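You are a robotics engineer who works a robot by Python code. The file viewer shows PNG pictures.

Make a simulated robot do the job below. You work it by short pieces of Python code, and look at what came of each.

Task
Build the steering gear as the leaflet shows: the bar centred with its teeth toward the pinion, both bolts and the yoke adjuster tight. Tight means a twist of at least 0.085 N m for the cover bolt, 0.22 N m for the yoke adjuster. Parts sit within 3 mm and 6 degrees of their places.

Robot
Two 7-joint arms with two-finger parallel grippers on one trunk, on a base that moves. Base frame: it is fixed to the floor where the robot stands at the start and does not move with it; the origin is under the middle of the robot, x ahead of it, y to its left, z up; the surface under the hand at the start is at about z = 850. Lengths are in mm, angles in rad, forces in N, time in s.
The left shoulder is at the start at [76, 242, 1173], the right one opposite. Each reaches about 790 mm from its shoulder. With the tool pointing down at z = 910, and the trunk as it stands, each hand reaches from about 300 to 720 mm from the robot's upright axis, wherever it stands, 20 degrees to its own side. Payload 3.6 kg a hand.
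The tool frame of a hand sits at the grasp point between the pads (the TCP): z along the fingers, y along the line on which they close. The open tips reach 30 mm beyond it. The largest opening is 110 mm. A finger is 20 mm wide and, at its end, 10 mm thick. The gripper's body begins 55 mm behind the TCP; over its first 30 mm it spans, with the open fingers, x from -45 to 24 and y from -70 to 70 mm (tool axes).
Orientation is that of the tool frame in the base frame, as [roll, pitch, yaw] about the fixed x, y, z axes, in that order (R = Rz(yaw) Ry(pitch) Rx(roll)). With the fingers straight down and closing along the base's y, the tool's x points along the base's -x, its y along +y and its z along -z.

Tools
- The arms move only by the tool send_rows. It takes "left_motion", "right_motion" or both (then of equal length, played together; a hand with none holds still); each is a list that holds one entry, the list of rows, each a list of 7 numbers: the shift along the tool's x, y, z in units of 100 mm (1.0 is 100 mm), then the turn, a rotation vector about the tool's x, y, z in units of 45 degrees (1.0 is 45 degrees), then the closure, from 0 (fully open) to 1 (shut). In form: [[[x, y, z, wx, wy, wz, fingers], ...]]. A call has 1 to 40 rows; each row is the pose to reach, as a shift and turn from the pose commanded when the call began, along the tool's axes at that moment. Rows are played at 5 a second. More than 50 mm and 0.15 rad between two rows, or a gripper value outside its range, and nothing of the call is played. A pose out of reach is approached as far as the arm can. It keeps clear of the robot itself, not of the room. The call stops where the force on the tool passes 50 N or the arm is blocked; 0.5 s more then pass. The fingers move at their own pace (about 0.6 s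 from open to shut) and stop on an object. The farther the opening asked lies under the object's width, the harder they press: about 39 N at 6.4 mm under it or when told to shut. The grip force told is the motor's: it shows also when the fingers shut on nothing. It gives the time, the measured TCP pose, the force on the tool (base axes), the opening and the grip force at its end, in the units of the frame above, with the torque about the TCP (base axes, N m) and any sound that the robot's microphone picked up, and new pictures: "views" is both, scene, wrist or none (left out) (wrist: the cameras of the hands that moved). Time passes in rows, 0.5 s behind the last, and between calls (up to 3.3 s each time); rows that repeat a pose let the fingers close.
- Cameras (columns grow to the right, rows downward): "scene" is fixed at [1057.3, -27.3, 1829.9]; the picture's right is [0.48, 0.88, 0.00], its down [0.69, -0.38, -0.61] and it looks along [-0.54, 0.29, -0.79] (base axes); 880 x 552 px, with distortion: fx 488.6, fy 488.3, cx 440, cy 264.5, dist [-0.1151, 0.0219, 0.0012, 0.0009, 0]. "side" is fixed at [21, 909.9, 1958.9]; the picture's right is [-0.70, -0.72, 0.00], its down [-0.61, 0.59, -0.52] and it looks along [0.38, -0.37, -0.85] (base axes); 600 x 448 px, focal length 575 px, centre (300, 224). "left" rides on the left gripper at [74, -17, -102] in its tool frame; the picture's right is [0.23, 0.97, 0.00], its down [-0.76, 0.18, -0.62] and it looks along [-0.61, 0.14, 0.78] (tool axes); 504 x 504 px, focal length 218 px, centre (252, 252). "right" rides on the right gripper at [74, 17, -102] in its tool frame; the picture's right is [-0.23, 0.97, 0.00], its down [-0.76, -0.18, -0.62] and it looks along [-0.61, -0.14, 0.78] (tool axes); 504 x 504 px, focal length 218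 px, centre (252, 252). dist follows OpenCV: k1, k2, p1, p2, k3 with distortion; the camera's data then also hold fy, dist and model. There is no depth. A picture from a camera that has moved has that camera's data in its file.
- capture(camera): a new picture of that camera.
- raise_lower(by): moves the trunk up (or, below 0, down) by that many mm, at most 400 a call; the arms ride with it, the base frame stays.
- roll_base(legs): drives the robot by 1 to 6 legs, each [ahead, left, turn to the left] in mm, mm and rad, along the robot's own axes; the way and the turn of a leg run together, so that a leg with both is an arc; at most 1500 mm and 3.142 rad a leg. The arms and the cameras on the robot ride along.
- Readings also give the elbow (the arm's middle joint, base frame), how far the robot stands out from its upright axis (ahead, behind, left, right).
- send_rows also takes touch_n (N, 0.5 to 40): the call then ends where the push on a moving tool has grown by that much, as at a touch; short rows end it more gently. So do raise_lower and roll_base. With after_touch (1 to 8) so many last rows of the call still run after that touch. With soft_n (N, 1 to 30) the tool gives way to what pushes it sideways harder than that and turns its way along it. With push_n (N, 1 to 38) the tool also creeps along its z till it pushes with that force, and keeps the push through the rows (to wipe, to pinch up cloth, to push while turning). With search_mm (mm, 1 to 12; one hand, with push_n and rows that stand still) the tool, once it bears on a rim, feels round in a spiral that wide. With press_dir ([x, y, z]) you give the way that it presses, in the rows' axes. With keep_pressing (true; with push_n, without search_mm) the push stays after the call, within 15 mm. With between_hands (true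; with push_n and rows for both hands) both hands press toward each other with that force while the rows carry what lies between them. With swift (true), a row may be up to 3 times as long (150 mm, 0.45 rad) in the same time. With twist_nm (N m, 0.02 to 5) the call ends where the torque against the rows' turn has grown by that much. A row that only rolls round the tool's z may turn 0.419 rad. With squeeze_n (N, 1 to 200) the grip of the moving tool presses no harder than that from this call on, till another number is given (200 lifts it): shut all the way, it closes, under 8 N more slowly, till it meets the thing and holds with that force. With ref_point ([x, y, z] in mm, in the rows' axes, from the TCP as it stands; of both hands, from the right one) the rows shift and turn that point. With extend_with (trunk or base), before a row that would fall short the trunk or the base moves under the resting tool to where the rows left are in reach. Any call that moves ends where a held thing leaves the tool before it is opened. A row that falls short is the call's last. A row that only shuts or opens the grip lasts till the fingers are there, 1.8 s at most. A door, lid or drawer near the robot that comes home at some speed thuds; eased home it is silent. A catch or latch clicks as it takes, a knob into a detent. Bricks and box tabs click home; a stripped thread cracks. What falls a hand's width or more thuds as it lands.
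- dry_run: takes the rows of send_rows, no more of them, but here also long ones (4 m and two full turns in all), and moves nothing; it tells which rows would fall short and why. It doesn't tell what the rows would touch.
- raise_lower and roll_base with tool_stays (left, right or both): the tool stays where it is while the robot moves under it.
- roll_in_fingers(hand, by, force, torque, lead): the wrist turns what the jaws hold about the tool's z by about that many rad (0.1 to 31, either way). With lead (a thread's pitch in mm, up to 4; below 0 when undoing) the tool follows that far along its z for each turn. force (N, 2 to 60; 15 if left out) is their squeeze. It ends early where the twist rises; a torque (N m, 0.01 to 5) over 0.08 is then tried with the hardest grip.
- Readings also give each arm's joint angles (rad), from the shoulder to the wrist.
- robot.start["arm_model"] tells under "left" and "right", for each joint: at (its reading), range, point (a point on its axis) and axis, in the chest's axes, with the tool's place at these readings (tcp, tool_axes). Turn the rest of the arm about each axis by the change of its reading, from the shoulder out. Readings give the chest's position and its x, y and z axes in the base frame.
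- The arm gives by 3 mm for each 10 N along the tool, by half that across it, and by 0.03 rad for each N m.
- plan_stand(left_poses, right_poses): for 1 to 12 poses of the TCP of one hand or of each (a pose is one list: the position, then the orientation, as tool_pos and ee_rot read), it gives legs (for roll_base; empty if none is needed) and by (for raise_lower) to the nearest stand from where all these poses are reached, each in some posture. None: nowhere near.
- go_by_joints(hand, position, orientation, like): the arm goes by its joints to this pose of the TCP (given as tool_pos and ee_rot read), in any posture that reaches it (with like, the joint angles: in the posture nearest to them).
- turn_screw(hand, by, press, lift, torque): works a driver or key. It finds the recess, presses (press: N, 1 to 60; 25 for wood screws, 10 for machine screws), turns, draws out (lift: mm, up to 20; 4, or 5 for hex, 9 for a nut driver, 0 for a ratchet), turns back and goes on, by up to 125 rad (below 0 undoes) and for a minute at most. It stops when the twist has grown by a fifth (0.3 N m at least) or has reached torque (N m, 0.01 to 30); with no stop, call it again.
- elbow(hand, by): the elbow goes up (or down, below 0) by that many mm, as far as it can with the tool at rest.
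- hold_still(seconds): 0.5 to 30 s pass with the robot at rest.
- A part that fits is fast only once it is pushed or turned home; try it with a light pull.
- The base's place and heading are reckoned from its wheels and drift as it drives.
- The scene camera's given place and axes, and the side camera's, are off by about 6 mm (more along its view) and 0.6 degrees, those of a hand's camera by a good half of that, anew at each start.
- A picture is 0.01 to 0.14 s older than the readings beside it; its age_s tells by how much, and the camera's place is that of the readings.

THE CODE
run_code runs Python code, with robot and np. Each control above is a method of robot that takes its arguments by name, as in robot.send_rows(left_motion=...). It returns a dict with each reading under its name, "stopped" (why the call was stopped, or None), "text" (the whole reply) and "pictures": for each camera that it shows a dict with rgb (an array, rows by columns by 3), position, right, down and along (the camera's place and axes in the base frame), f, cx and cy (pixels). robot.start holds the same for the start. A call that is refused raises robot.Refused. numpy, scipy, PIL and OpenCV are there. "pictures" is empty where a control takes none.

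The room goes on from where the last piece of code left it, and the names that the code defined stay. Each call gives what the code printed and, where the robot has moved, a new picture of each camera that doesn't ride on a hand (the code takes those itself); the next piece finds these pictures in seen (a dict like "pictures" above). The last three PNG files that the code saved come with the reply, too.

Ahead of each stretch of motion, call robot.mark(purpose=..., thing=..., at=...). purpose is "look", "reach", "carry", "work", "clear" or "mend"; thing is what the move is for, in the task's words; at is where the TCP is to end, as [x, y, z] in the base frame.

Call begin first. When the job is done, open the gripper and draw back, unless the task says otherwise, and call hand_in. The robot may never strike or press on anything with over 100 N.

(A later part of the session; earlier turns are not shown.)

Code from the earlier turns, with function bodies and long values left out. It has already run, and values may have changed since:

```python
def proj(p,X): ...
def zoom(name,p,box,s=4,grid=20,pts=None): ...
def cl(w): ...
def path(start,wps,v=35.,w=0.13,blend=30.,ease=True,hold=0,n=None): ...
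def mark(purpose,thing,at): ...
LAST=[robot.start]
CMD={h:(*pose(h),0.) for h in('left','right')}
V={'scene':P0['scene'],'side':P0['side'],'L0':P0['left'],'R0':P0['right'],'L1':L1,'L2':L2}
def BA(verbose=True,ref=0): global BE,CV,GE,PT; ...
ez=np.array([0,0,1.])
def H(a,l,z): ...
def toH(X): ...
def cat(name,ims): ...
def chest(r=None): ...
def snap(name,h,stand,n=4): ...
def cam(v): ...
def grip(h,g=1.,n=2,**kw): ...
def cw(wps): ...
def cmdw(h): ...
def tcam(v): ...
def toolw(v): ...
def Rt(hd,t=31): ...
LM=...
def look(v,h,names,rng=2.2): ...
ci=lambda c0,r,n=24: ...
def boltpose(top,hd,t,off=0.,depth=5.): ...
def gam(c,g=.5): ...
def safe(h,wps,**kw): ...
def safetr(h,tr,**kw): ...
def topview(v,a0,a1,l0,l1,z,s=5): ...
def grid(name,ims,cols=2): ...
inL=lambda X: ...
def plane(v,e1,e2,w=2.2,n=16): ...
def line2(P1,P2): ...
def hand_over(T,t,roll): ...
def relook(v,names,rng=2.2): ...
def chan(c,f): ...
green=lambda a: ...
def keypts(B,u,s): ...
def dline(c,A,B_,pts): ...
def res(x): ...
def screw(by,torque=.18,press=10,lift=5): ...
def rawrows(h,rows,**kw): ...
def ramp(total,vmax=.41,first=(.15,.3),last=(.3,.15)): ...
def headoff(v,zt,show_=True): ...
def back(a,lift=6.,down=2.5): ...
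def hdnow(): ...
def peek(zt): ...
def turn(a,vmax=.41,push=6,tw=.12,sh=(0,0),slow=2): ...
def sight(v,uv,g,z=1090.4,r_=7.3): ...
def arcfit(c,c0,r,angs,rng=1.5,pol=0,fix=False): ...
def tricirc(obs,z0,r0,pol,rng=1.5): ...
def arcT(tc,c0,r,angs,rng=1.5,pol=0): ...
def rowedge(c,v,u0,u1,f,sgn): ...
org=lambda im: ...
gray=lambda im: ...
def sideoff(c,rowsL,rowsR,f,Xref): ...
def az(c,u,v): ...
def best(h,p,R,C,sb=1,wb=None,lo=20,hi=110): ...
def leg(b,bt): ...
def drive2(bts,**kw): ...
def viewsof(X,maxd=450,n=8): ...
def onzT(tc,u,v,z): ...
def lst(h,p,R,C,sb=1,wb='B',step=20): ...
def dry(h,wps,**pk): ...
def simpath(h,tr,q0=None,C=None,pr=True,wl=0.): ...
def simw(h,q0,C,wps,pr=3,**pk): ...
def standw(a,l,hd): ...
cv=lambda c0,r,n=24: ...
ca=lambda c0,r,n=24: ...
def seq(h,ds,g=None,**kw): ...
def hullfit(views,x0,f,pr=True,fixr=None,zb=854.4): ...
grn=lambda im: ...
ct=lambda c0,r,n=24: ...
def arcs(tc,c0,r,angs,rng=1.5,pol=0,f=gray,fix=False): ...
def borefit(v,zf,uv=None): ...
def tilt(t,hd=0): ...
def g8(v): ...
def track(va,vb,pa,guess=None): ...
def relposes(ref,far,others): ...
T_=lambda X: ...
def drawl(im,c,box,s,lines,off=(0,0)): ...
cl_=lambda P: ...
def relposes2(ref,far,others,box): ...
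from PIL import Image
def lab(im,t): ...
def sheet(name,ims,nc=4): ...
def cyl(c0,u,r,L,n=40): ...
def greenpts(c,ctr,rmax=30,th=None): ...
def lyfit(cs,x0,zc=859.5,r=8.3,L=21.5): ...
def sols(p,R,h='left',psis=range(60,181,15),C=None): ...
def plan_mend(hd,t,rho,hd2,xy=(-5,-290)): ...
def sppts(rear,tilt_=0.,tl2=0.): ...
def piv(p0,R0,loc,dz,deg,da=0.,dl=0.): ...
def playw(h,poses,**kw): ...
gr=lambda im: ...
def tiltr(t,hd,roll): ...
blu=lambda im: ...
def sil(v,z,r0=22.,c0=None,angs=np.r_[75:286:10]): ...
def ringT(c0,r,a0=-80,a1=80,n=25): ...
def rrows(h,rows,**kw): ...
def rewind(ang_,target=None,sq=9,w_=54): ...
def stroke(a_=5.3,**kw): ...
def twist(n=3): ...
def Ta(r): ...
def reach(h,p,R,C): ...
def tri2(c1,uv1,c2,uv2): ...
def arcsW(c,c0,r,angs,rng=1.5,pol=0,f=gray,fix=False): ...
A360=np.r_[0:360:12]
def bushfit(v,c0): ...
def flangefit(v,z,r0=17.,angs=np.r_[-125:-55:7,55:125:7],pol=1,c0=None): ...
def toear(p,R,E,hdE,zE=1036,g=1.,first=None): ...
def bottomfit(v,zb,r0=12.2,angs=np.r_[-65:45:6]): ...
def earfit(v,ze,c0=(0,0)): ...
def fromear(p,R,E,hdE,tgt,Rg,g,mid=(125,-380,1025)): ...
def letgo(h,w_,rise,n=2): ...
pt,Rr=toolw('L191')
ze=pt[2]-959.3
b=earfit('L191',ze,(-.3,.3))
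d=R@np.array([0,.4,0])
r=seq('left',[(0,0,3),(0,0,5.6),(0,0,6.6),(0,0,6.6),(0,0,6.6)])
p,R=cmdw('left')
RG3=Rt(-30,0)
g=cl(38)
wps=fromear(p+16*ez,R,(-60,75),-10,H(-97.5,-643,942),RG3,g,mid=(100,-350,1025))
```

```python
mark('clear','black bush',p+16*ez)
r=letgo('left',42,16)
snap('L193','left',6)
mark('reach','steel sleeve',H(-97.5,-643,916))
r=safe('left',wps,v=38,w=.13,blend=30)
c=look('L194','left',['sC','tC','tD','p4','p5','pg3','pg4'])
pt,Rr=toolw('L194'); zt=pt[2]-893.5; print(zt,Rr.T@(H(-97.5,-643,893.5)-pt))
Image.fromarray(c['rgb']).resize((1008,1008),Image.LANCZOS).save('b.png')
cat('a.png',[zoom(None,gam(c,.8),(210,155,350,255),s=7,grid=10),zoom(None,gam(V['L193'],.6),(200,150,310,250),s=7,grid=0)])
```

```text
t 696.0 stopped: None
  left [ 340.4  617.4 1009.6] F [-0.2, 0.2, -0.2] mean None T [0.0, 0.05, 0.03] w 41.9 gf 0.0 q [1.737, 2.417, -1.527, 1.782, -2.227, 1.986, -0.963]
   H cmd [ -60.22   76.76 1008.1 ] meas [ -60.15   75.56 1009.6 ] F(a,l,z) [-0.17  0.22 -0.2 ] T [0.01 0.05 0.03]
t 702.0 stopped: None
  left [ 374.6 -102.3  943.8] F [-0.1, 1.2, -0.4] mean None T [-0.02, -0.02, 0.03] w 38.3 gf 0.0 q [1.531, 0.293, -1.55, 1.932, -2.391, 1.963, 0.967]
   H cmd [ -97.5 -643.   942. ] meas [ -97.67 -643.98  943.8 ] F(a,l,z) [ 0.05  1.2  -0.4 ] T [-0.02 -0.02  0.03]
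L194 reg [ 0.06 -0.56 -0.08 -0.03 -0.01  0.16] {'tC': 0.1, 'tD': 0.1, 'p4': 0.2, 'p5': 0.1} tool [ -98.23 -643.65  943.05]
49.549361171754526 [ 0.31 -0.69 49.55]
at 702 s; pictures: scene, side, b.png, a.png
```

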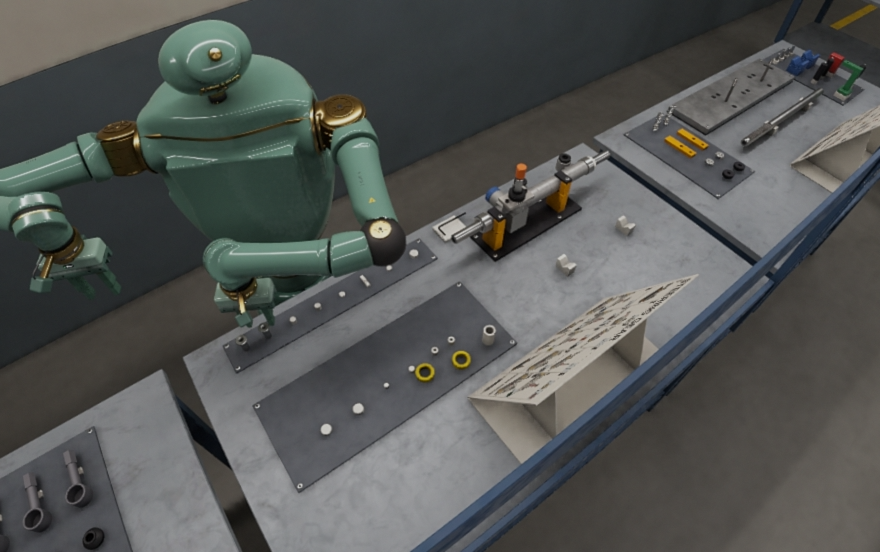

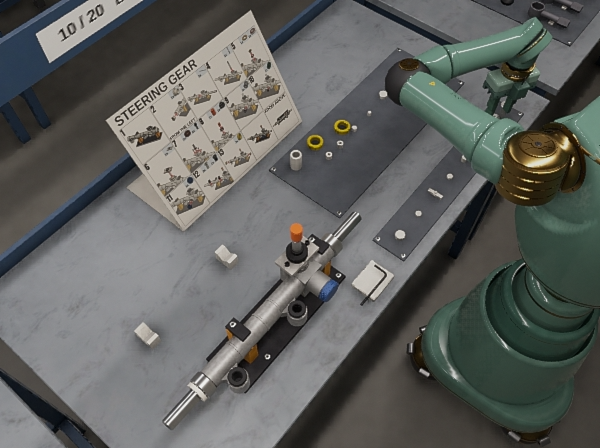

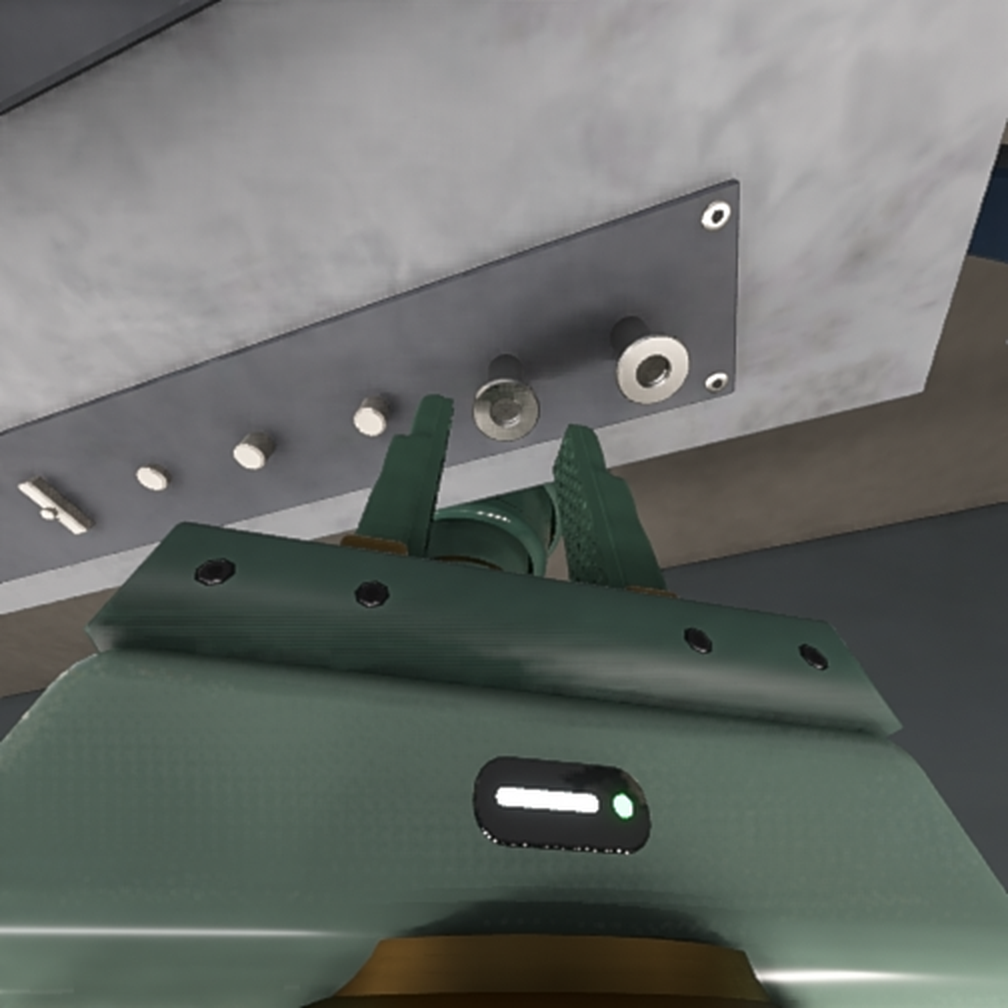

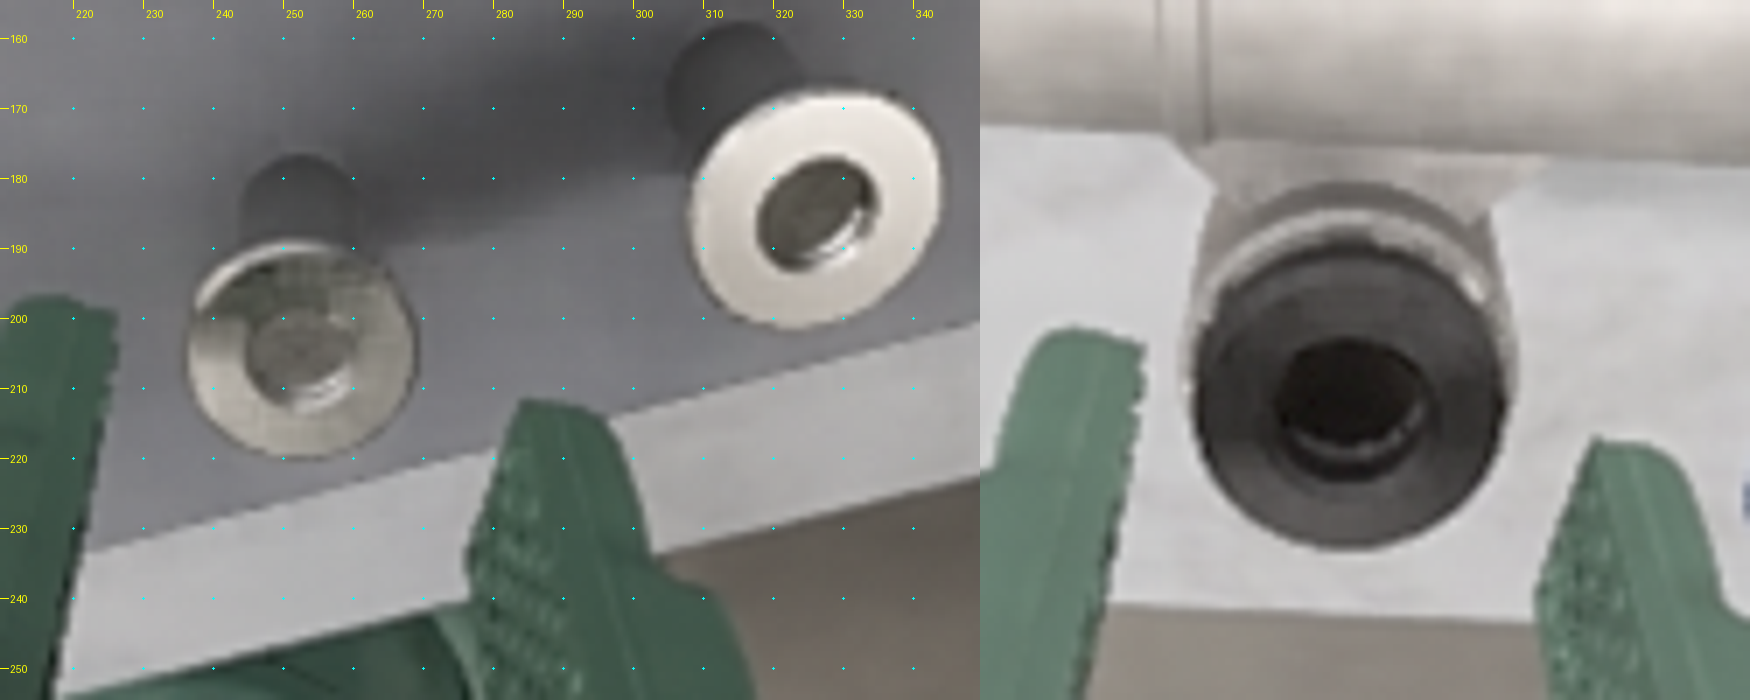

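```python
cL,cR=cam('L194'),cam('R101')
for z in (893.5,895,896.5,898):
    out=[]
    for c0 in (H(-98,-643,z),H(-98,-698,z)):
        for c_ in (cL,cR):
            b=arcsW(c_,c0,12.6,A360,2.5,-1); b=arcsW(c_,b[0],b[1],A360,1,-1); out.append((toH(b[0])[:2].round(1),float(b[1])))
    print(z,out)
tc=tcam('L194')
print('bottom',bottomfit('L194',943.05-855.4,7.6,np.r_[-65:45:8]))
```

```text
893.5 [(array([ -98.9, -643.4]), 12.69), (array([ -97.8, -641.1]), 12.67), (array([ -99.6, -699.2]), 12.57), (array([ -98. , -696.5]), 12.7)]
895 [(array([ -98.2, -643.7]), 12.56), (array([ -98.2, -642.5]), 12.61), (array([ -98.9, -698.9]), 12.45), (array([ -98.3, -697.6]), 12.64)]
896.5 [(array([ -97.4, -643.9]), 12.44), (array([ -98.5, -643.9]), 12.55), (array([ -98.2, -698.6]), 12.33), (array([ -98.7, -698.8]), 12.58)]
898 [(array([ -96.7, -644.1]), 12.32), (array([ -98.9, -645.3]), 12.49), (array([ -97.4, -698.2]), 12.2), (array([ -99.1, -699.9]), 12.52)]
bottom (array([ 0.2 ,  0.6 , 87.65]), np.float64(7.6), np.float64(0.06))
at 702 s; pictures: none, as the robot has not moved
```

```python
p,R=cmdw('left'); d=R@np.array([.1,.2,23.6])
tr=path(CMD['left'],cw([(p+d,R,cl(33))]),v=11,w=.1)
r=safetr('left',tr,touch_n=4)
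c=look('L195','left',['sC','tC','tD','p4','p5']); pt,Rr=toolw('L195'); zt=pt[2]-896.; print(zt,Rr.T@(H(-98,-643.7,896)-pt),bottomfit('L195',zt+40.6,7.6,np.r_[-65:45:8]))
if not r['stopped'] and 21<zt<25:
    r=grip('left',1.,n=4,squeeze_n=24)
snap('L196','left',6); print(bottomfit('L196',zt+40.6,7.6,np.r_[-65:45:8]))
cat('a.png',[zoom(None,gam(V[v],.7),(210,175,295,255),s=9,grid=10) for v in ('L195','L196')])
```

```text
t 703.6 stopped: None
  left [ 374.7 -102.1  920.5] F [0.5, 1.0, 0.2] mean None T [0.02, 0.0, 0.01] w 34.1 gf 0.1 q [1.487, 0.291, -1.58, 1.911, -2.423, 1.922, 0.976]
   H cmd [ -97.51 -643.22  918.4 ] meas [ -97.55 -643.79  920.5 ] F(a,l,z) [0.62 0.93 0.2 ] T [ 0.02 -0.    0.01]
L195 reg [ 0.29 -0.29 -0.14 -0.05 -0.02  0.02] {'tC': 0.0, 'tD': 0.0, 'p4': 0.1, 'p5': 0.1} tool [ -97.88 -644.38  919.39]
23.389119520973622 [-0.45 -0.43 23.39] (array([-0.47, -0.04, 63.99]), np.float64(7.6), np.float64(0.08))
t 705.4 stopped: None
  left [ 374.2 -102.1  920.6] F [-0.4, -0.4, 0.4] mean [-0.01, 0.07, 0.23] T [0.0, 0.01, -0.03] w 23.4 gf 21.1 q [1.487, 0.29, -1.58, 1.915, -2.428, 1.922, 0.979]
(array([-0.77,  0.25, 63.99]), np.float64(7.6), np.float64(0.12))
at 705 s; pictures: scene, side, a.png
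```

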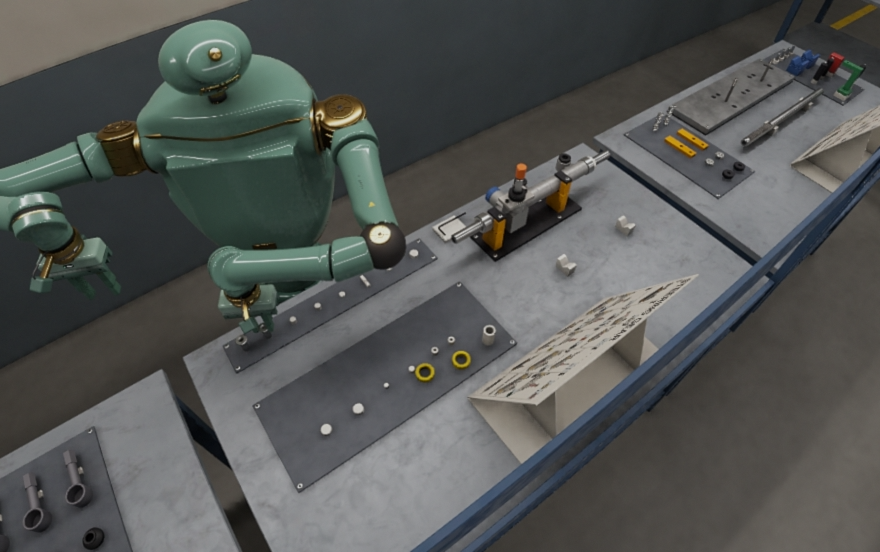

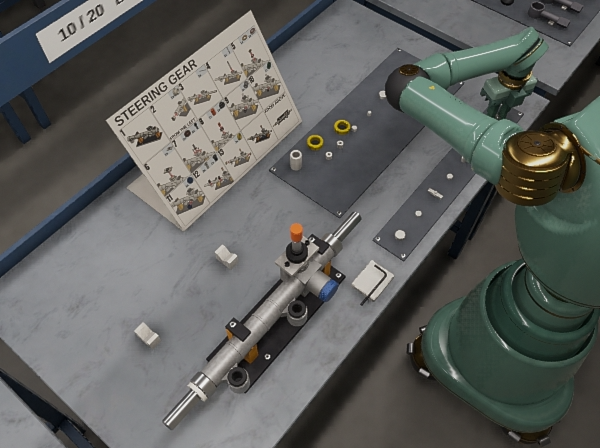

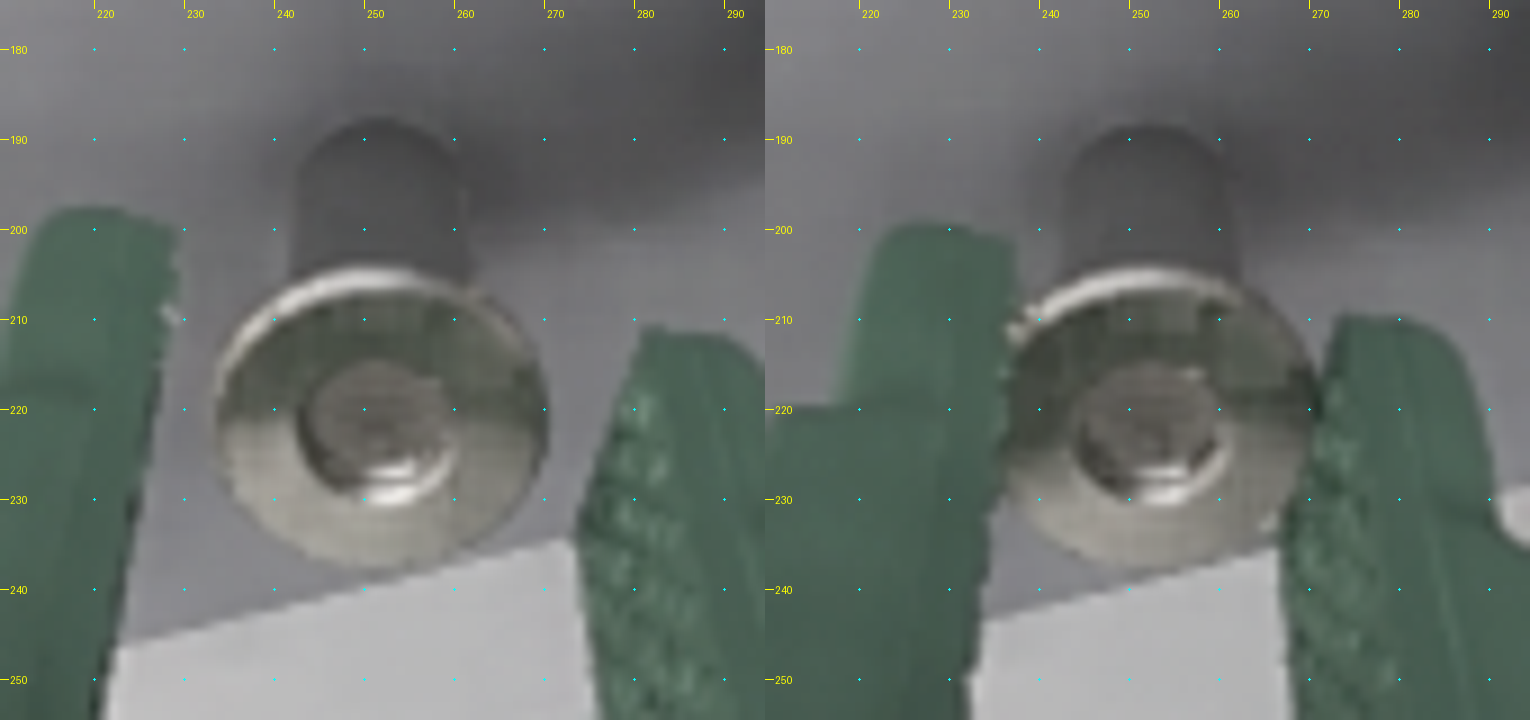

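```python
p,R=cmdw('left')
def toear2(p,R,E,hdE,zE,g=1.):
    w=toear(p,R,E,hdE,zE=zE,g=g); w[1]=(H(100,-350,1030),Rt(-12,0),g); w[-2]=(H(E[0],E[1],zE+14),Rt(hdE,0),g); return w
wps=toear2(p,R,(-62,240.7),25,1044)
d_=dry('left',wps+[(H(-62,240.7,997),Rt(25,0),1.)],v=35,w=.13,blend=35); print(d_)
def holefit(v,z,c0=(0,0)):
    tc=tcam(v); return arcs(tc,np.array([*c0,z]),17.1,np.r_[-130:70:6],2.,1,fix=True)
if 'every row' in d_[1]:
    mark('carry','steel sleeve',H(-62,240.7,997))
    r=safe('left',wps,v=35,w=.13,blend=35)
    c=look('L197','left',['fB','fC','clL']); pt,Rr=toolw('L197'); e_=Rr.T@(PT['ear2']-pt); print('ear in tool',e_)
    b=earfit('L197',pt[2]-959.3,e_[:2]); print(b,bottomfit('L197',64,7.6,np.r_[-65:45:8])); tc=tcam('L197')
    zoom('a.png',gam(V['L197'],.5),(215,155,295,245),s=11,grid=0,pts=proj(tc,np.vstack([ringT(b[0],b[1],0,360,40),ringT(b[0]-[0,0,7],9.7,0,360,24)])))
```

```text
(34, 'every row is in reach')
t 712.5 stopped: None
  left [ 321.8  781.6 1044.5] F [0.1, -0.1, 0.2] mean None T [0.02, -0.03, 0.0] w 23.4 gf 21.3 q [1.606, 2.114, -1.395, 0.834, -2.272, 2.049, -1.031]
   H cmd [ -62.   240.7 1044. ] meas [ -62.33  240.79 1044.5 ] F(a,l,z) [ 0.09 -0.11  0.2 ] T [ 0.02 -0.03  0.  ]
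L197 reg [-0.33  0.28  1.13 -0.07  0.07 -0.02] {'fB': 0.5, 'fC': 1.4, 'clL': 0.1} tool [ -64.51  239.51 1045.45]
ear in tool [ 3.36  3.12 86.02]
(array([ 3.73,  1.54, 86.15]), np.float64(18.3), np.float64(0.34)) (array([-1.98,  0.71, 64.  ]), np.float64(7.6), np.float64(0.27))
at 712 s; pictures: scene, side, a.png
```

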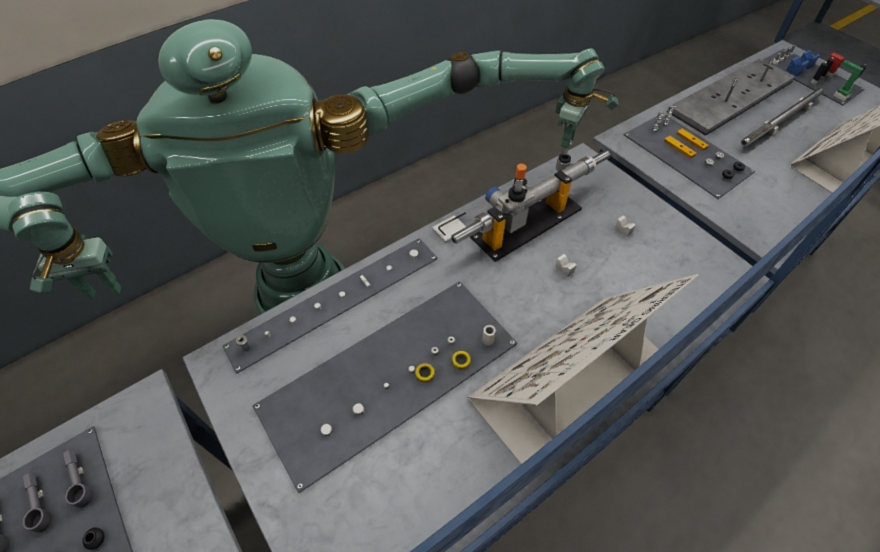

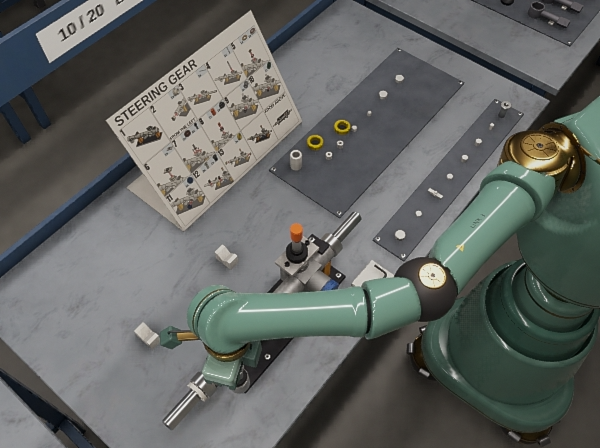

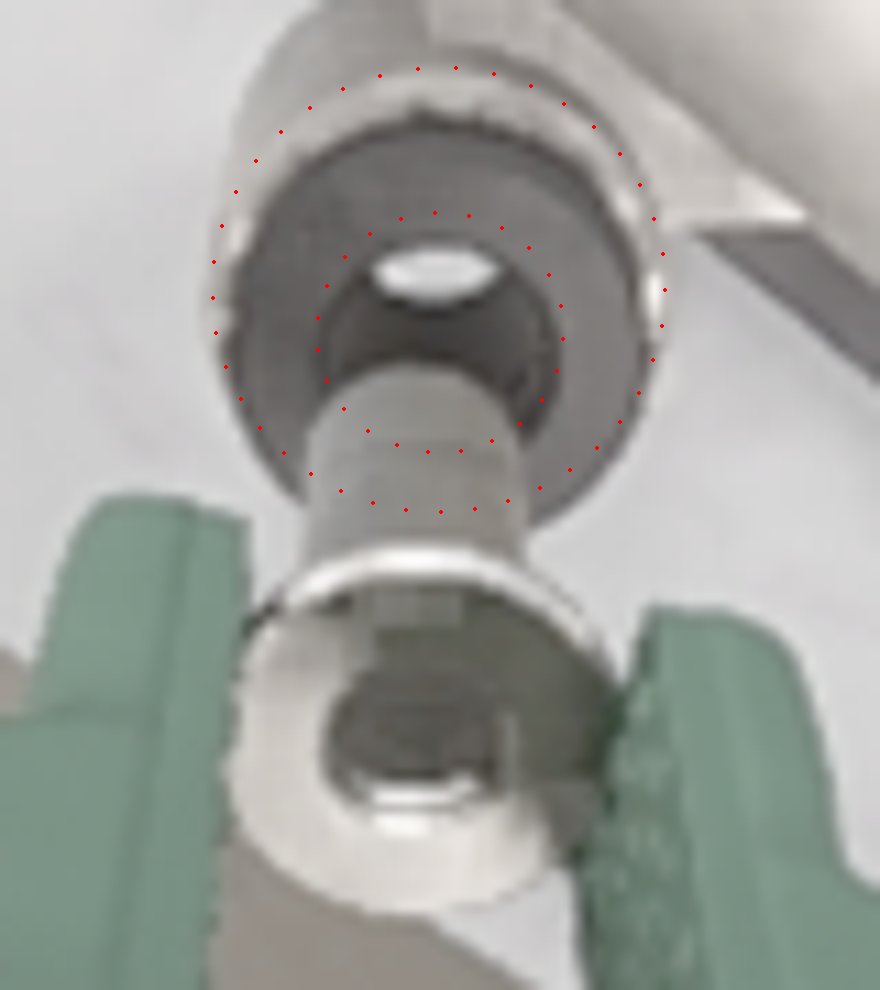

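```python
def slfit(v):
    tc=tcam(v); a=arcs(tc,np.array([-.3,.3,64.]),7.6,np.r_[-60:40:8],1.2,0,fix=True); return a
print(slfit('L197'))
p,R=cmdw('left'); d=R@np.array([3.4,1.2,0])
r=playw('left',[(p+d*.6-2*ez,R,1.),(p+d-6*ez,R,1.),(p+d-10*ez,R,1.),(p+d-11*ez,R,1.)],touch_n=3)
c=look('L198','left',['fB','fC','clL']); tc=tcam('L198'); pt,Rr=toolw('L198'); ze=pt[2]-959.3; print(ze)
b=earfit('L198',75.,(0,.3)); print(b,slfit('L198'))
zoom('a.png',gam(V['L198'],.45),(222,162,284,222),s=15,grid=0,pts=proj(tc,np.vstack([ringT(b[0],b[1],0,360,40),ringT(b[0]-[0,0,7],9.7,0,360,24)])))
```

```text
(array([-0.47,  0.29, 64.  ]), np.float64(7.6), np.float64(0.12))
t 713.8 stopped: None
  left [ 326.3  781.6 1033.3] F [0.0, 0.6, 0.4] mean None T [0.0, 0.02, 0.0] w 23.4 gf 22.0 q [1.635, 2.098, -1.429, 0.817, -2.265, 2.023, -1.019]
   H cmd [ -58.41  241.05 1033.  ] meas [ -57.86  240.35 1033.3 ] F(a,l,z) [0.07 0.6  0.4 ] T [0.   0.02 0.  ]
L198 reg [-1.3  -1.01 -1.    0.01 -0.17 -0.  ] {'fB': 0.1, 'fC': 2.0, 'clL': 0.5} tool [ -59.29  239.26 1032.43]
73.12844211323136
(array([-1.18,  0.16, 75.  ]), np.float64(18.3), np.float64(0.24)) (array([ 0.38,  0.46, 64.  ]), np.float64(7.6), np.float64(0.27))
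at 714 s; pictures: scene, side, a.png
```

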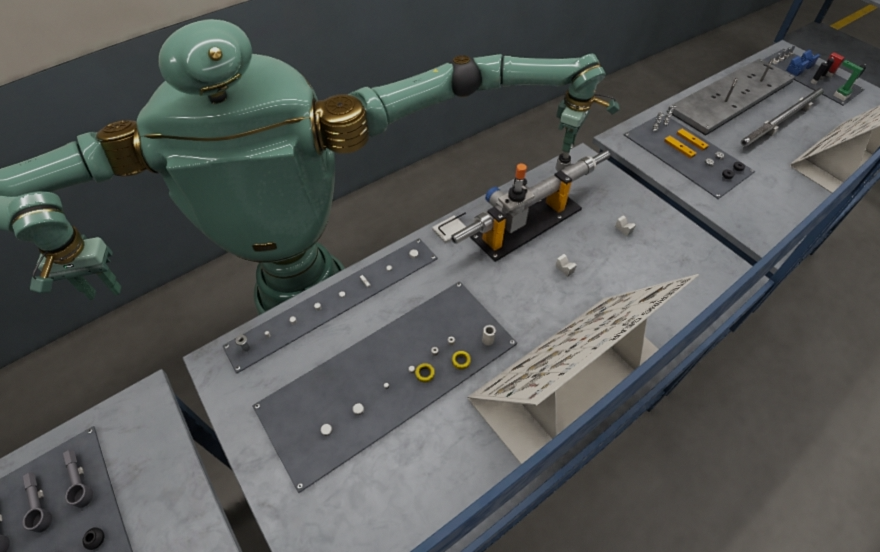

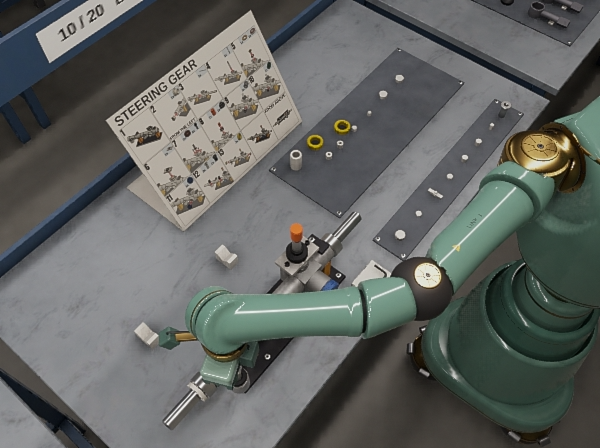

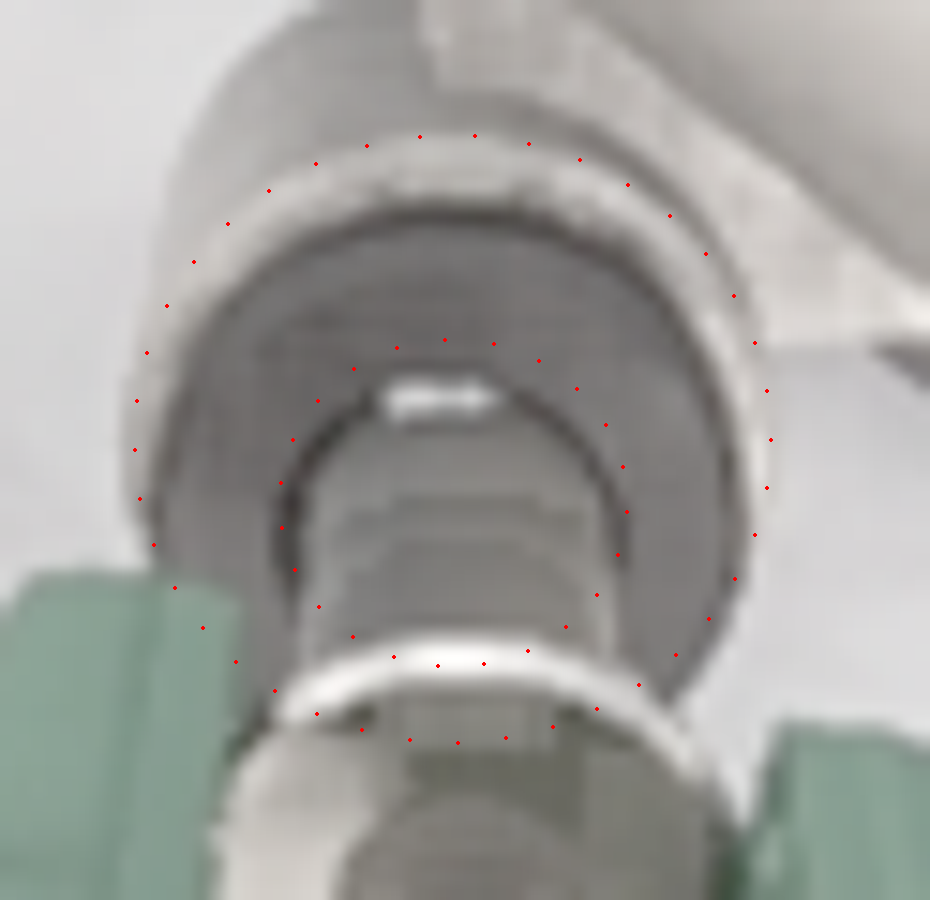

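```python
p,R=cmdw('left'); d=R@np.array([-.5,0,0])
r=playw('left',[(p+d-z_*ez,R,1.) for z_ in (2,4,6,9,13,18,23,28,31.5,34,35.5,36,36)],touch_n=10)
print(r['text'][r['text'].find('heard'):][:20] if 'heard' in r['text'] else 'no sound')
snap('L199','left',6)
zoom('a.png',gam(V['L199'],.5),(210,170,295,255),s=10,grid=10)
```

```text
t 716.5 stopped: None
  left [326.3 782.2 999.7] F [-0.4, 1.3, 7.2] mean None T [0.01, 0.04, 0.0] w 23.3 gf 21.5 q [1.742, 2.103, -1.548, 0.831, -2.244, 1.941, -0.97]
   H cmd [-58.86 240.84 997.  ] meas [-57.8  240.94 999.7 ] F(a,l,z) [-0.24  1.34  7.2 ] T [0.01 0.04 0.  ]
no sound
at 717 s; pictures: scene, side, a.png
```

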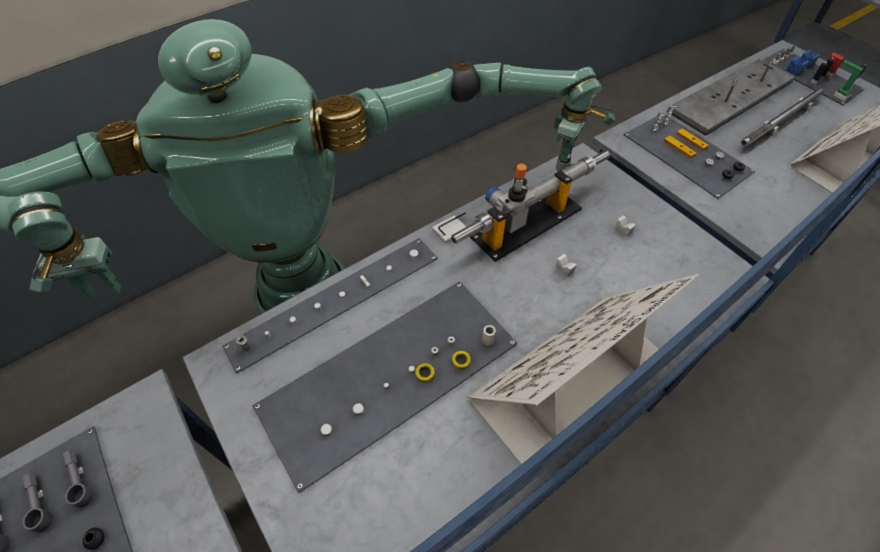

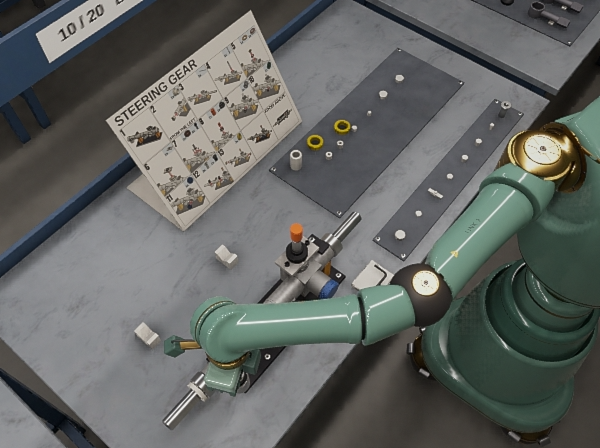

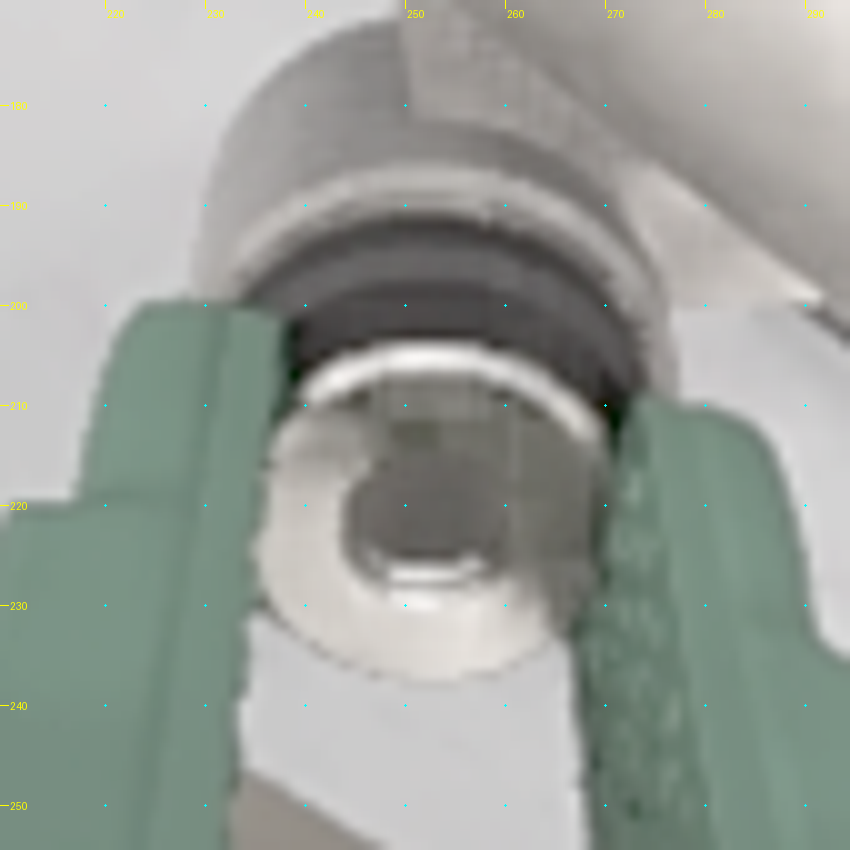

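```python
mark('work','steel sleeve',H(-58.9,240.8,999))
r=seq('left',[(0,0,1.5,cl(31)),(0,0,2.5,cl(31)),(0,0,9,cl(31)),(-.3,0,14,cl(31)),(-.5,0,14.5,1.),(-.5,0,14.5,1.)])
snap('L200','left',6)
r=seq('left',[(0,0,-z_) for z_ in (3,5.5,7.5,9.5,11.5,13.5,15.5,17,18.5)],touch_n=16)
print(r['text'][r['text'].find('heard'):][:20] if 'heard' in r['text'] else 'no sound')
snap('L201','left',6)
cat('a.png',[zoom(None,gam(V[v],.5),(210,170,295,255),s=9,grid=10) for v in ('L200','L201')])
```

```text
t 719.0 stopped: None
  left [ 325.2  782.2 1012.1] F [-0.6, -0.5, 0.0] mean None T [0.03, 0.03, -0.01] w 0.1 gf 30.6 q [1.693, 2.108, -1.508, 0.838, -2.236, 1.963, -0.979]
   H cmd [ -59.36  240.84 1011.5 ] meas [ -58.89  241.05 1012.1 ] F(a,l,z) [-0.66 -0.42  0.  ] T [ 0.03  0.03 -0.01]
t 721.2 stopped: stopped in row 9 (left hand): the force on the tool changed by as much as was asked; the commanded pose now lies on the row's line, as far along as the tool got
  left [ 325.3  782.9 1003. ] F [0.8, 1.5, 5.1] mean None T [0.03, 0.02, -0.02] w 0.1 gf 30.2 q [1.73, 2.101, -1.524, 0.824, -2.258, 1.96, -0.986]
   H cmd [ -58.73  241.05 1001.19] meas [ -58.72  241.74 1003.  ] F(a,l,z) [0.98 1.39 5.1 ] T [ 0.03  0.02 -0.02]
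no sound
at 721 s; pictures: scene, side, a.png
```

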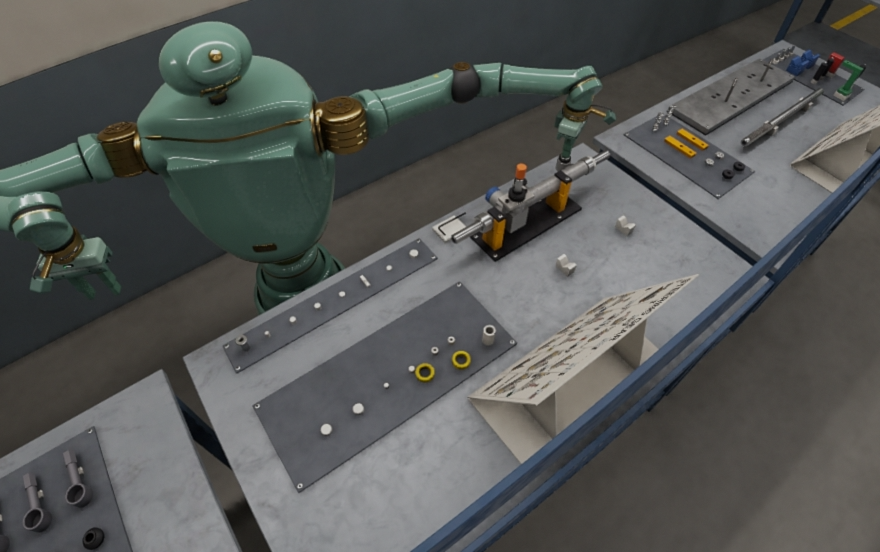

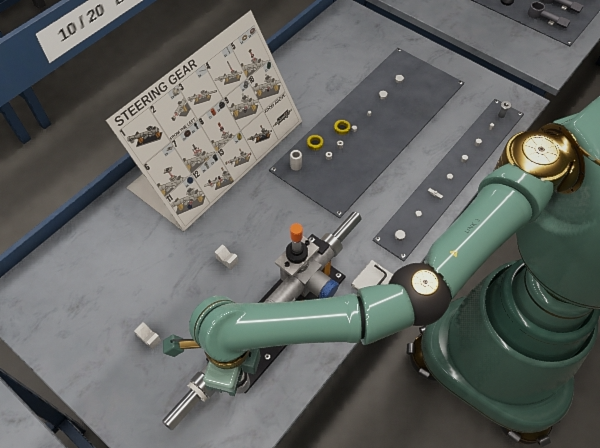

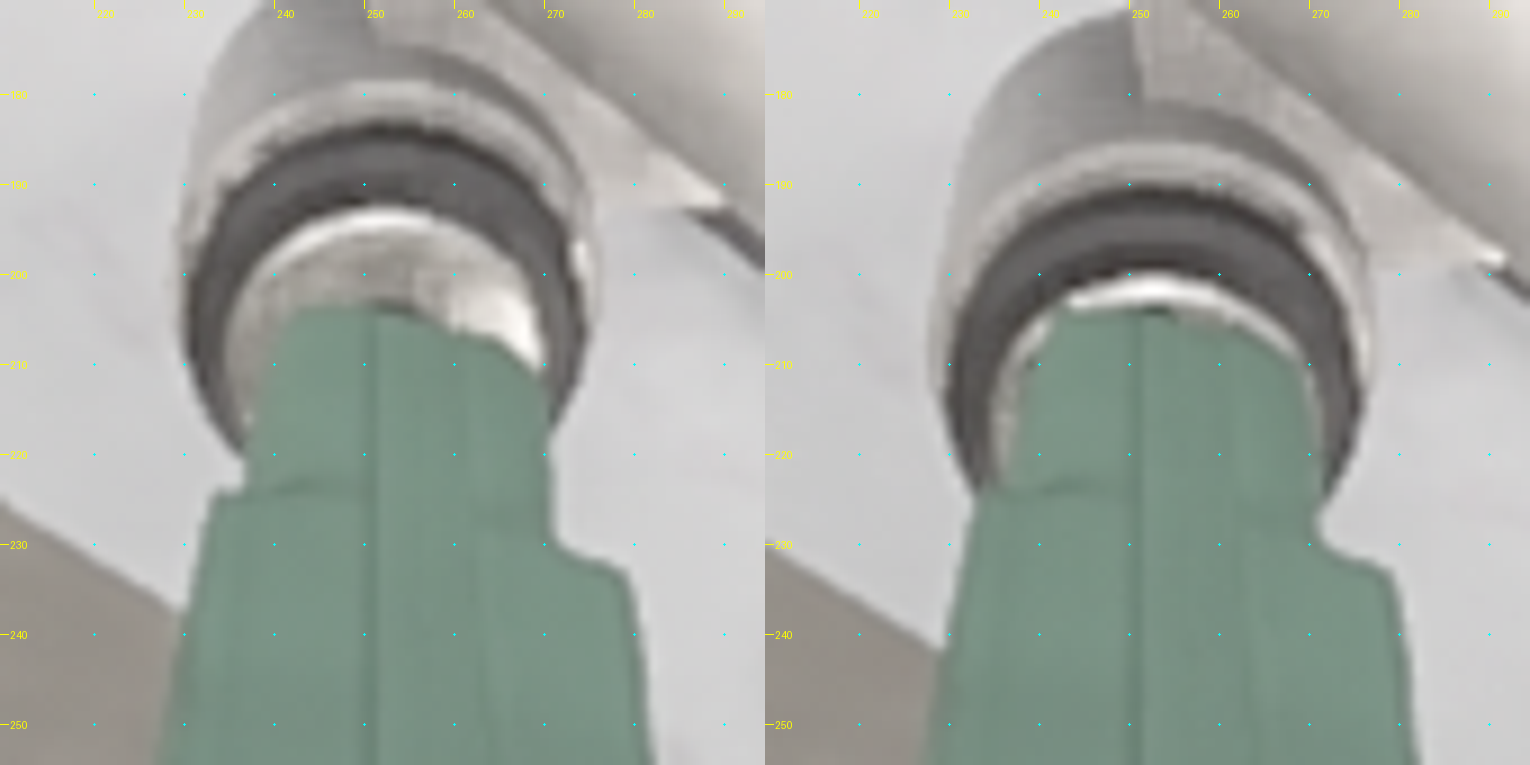

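```python
c=relook('L190',['fB','fD','clL','clR'])
ims=[]
for zt_ in (966.3,969.3):
    pts=np.vstack([ci(H(-60.3,238.3,959.3),18.6,36),ci(H(-60.3,238.3,zt_),15.6,36)])
    ims.append(zoom(None,gam(c,.5),(15,148,105,212),s=9,grid=0,pts=proj(c,pts)))
cat('a.png',ims)
zoom('b.png',gam(c,.45),(15,148,105,212),s=14,grid=0)
```

```text
L190 reg [-0.11 -1.07 -0.74 -0.14 -0.25 -0.43] {'fB': 0.1, 'fD': 0.3, 'clL': 0.1, 'clR': 0.3} tool [ -61.46   74.6  1034.7 ]
at 721 s; pictures: a.png, b.png
```

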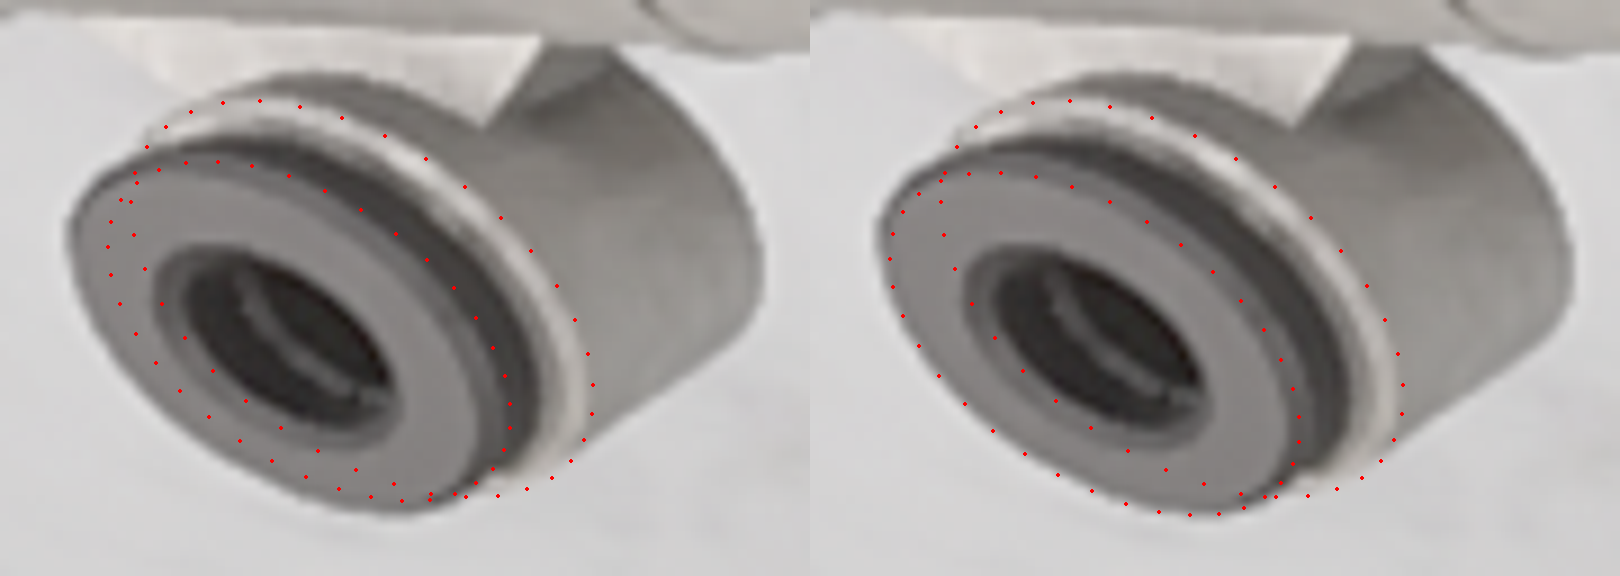

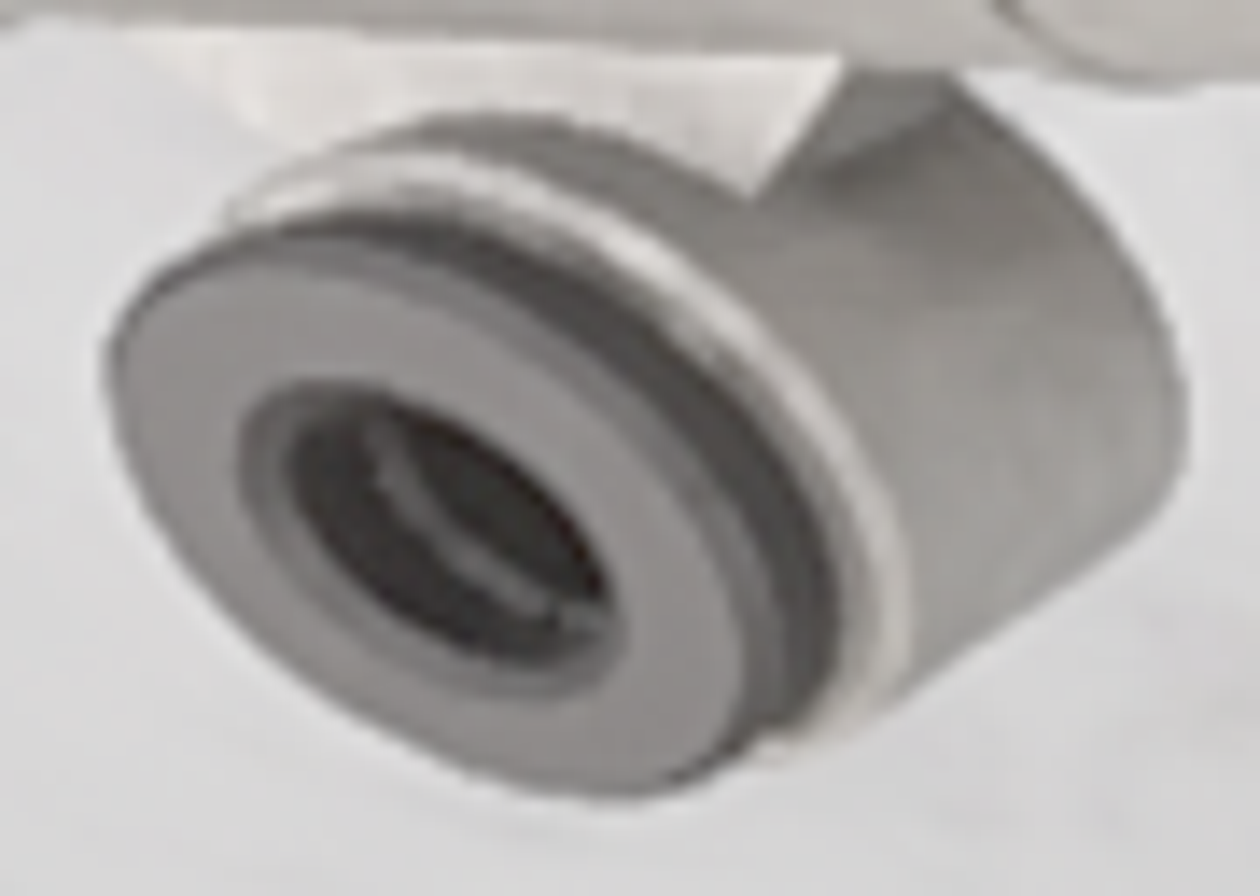

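```python
ims=[]
for v in ('L182','L197'):
    c=cam(v); u_,v_=proj(c,PT['ear1']).round().astype(int)
    ims.append(zoom(None,gam(c,.5),(u_-32,v_-34,u_+28,v_+26),s=14,grid=10))
cat('a.png',ims)
c=cam('L168'); 
zoom('b.png',gam(V['L168'],.5),(285,65,385,175),s=8,grid=10)
print(LM['ear1'],LM['ear2'])
```

```text
(18.6, -1) (18.6, -1)
at 721 s; pictures: a.png, b.png
```

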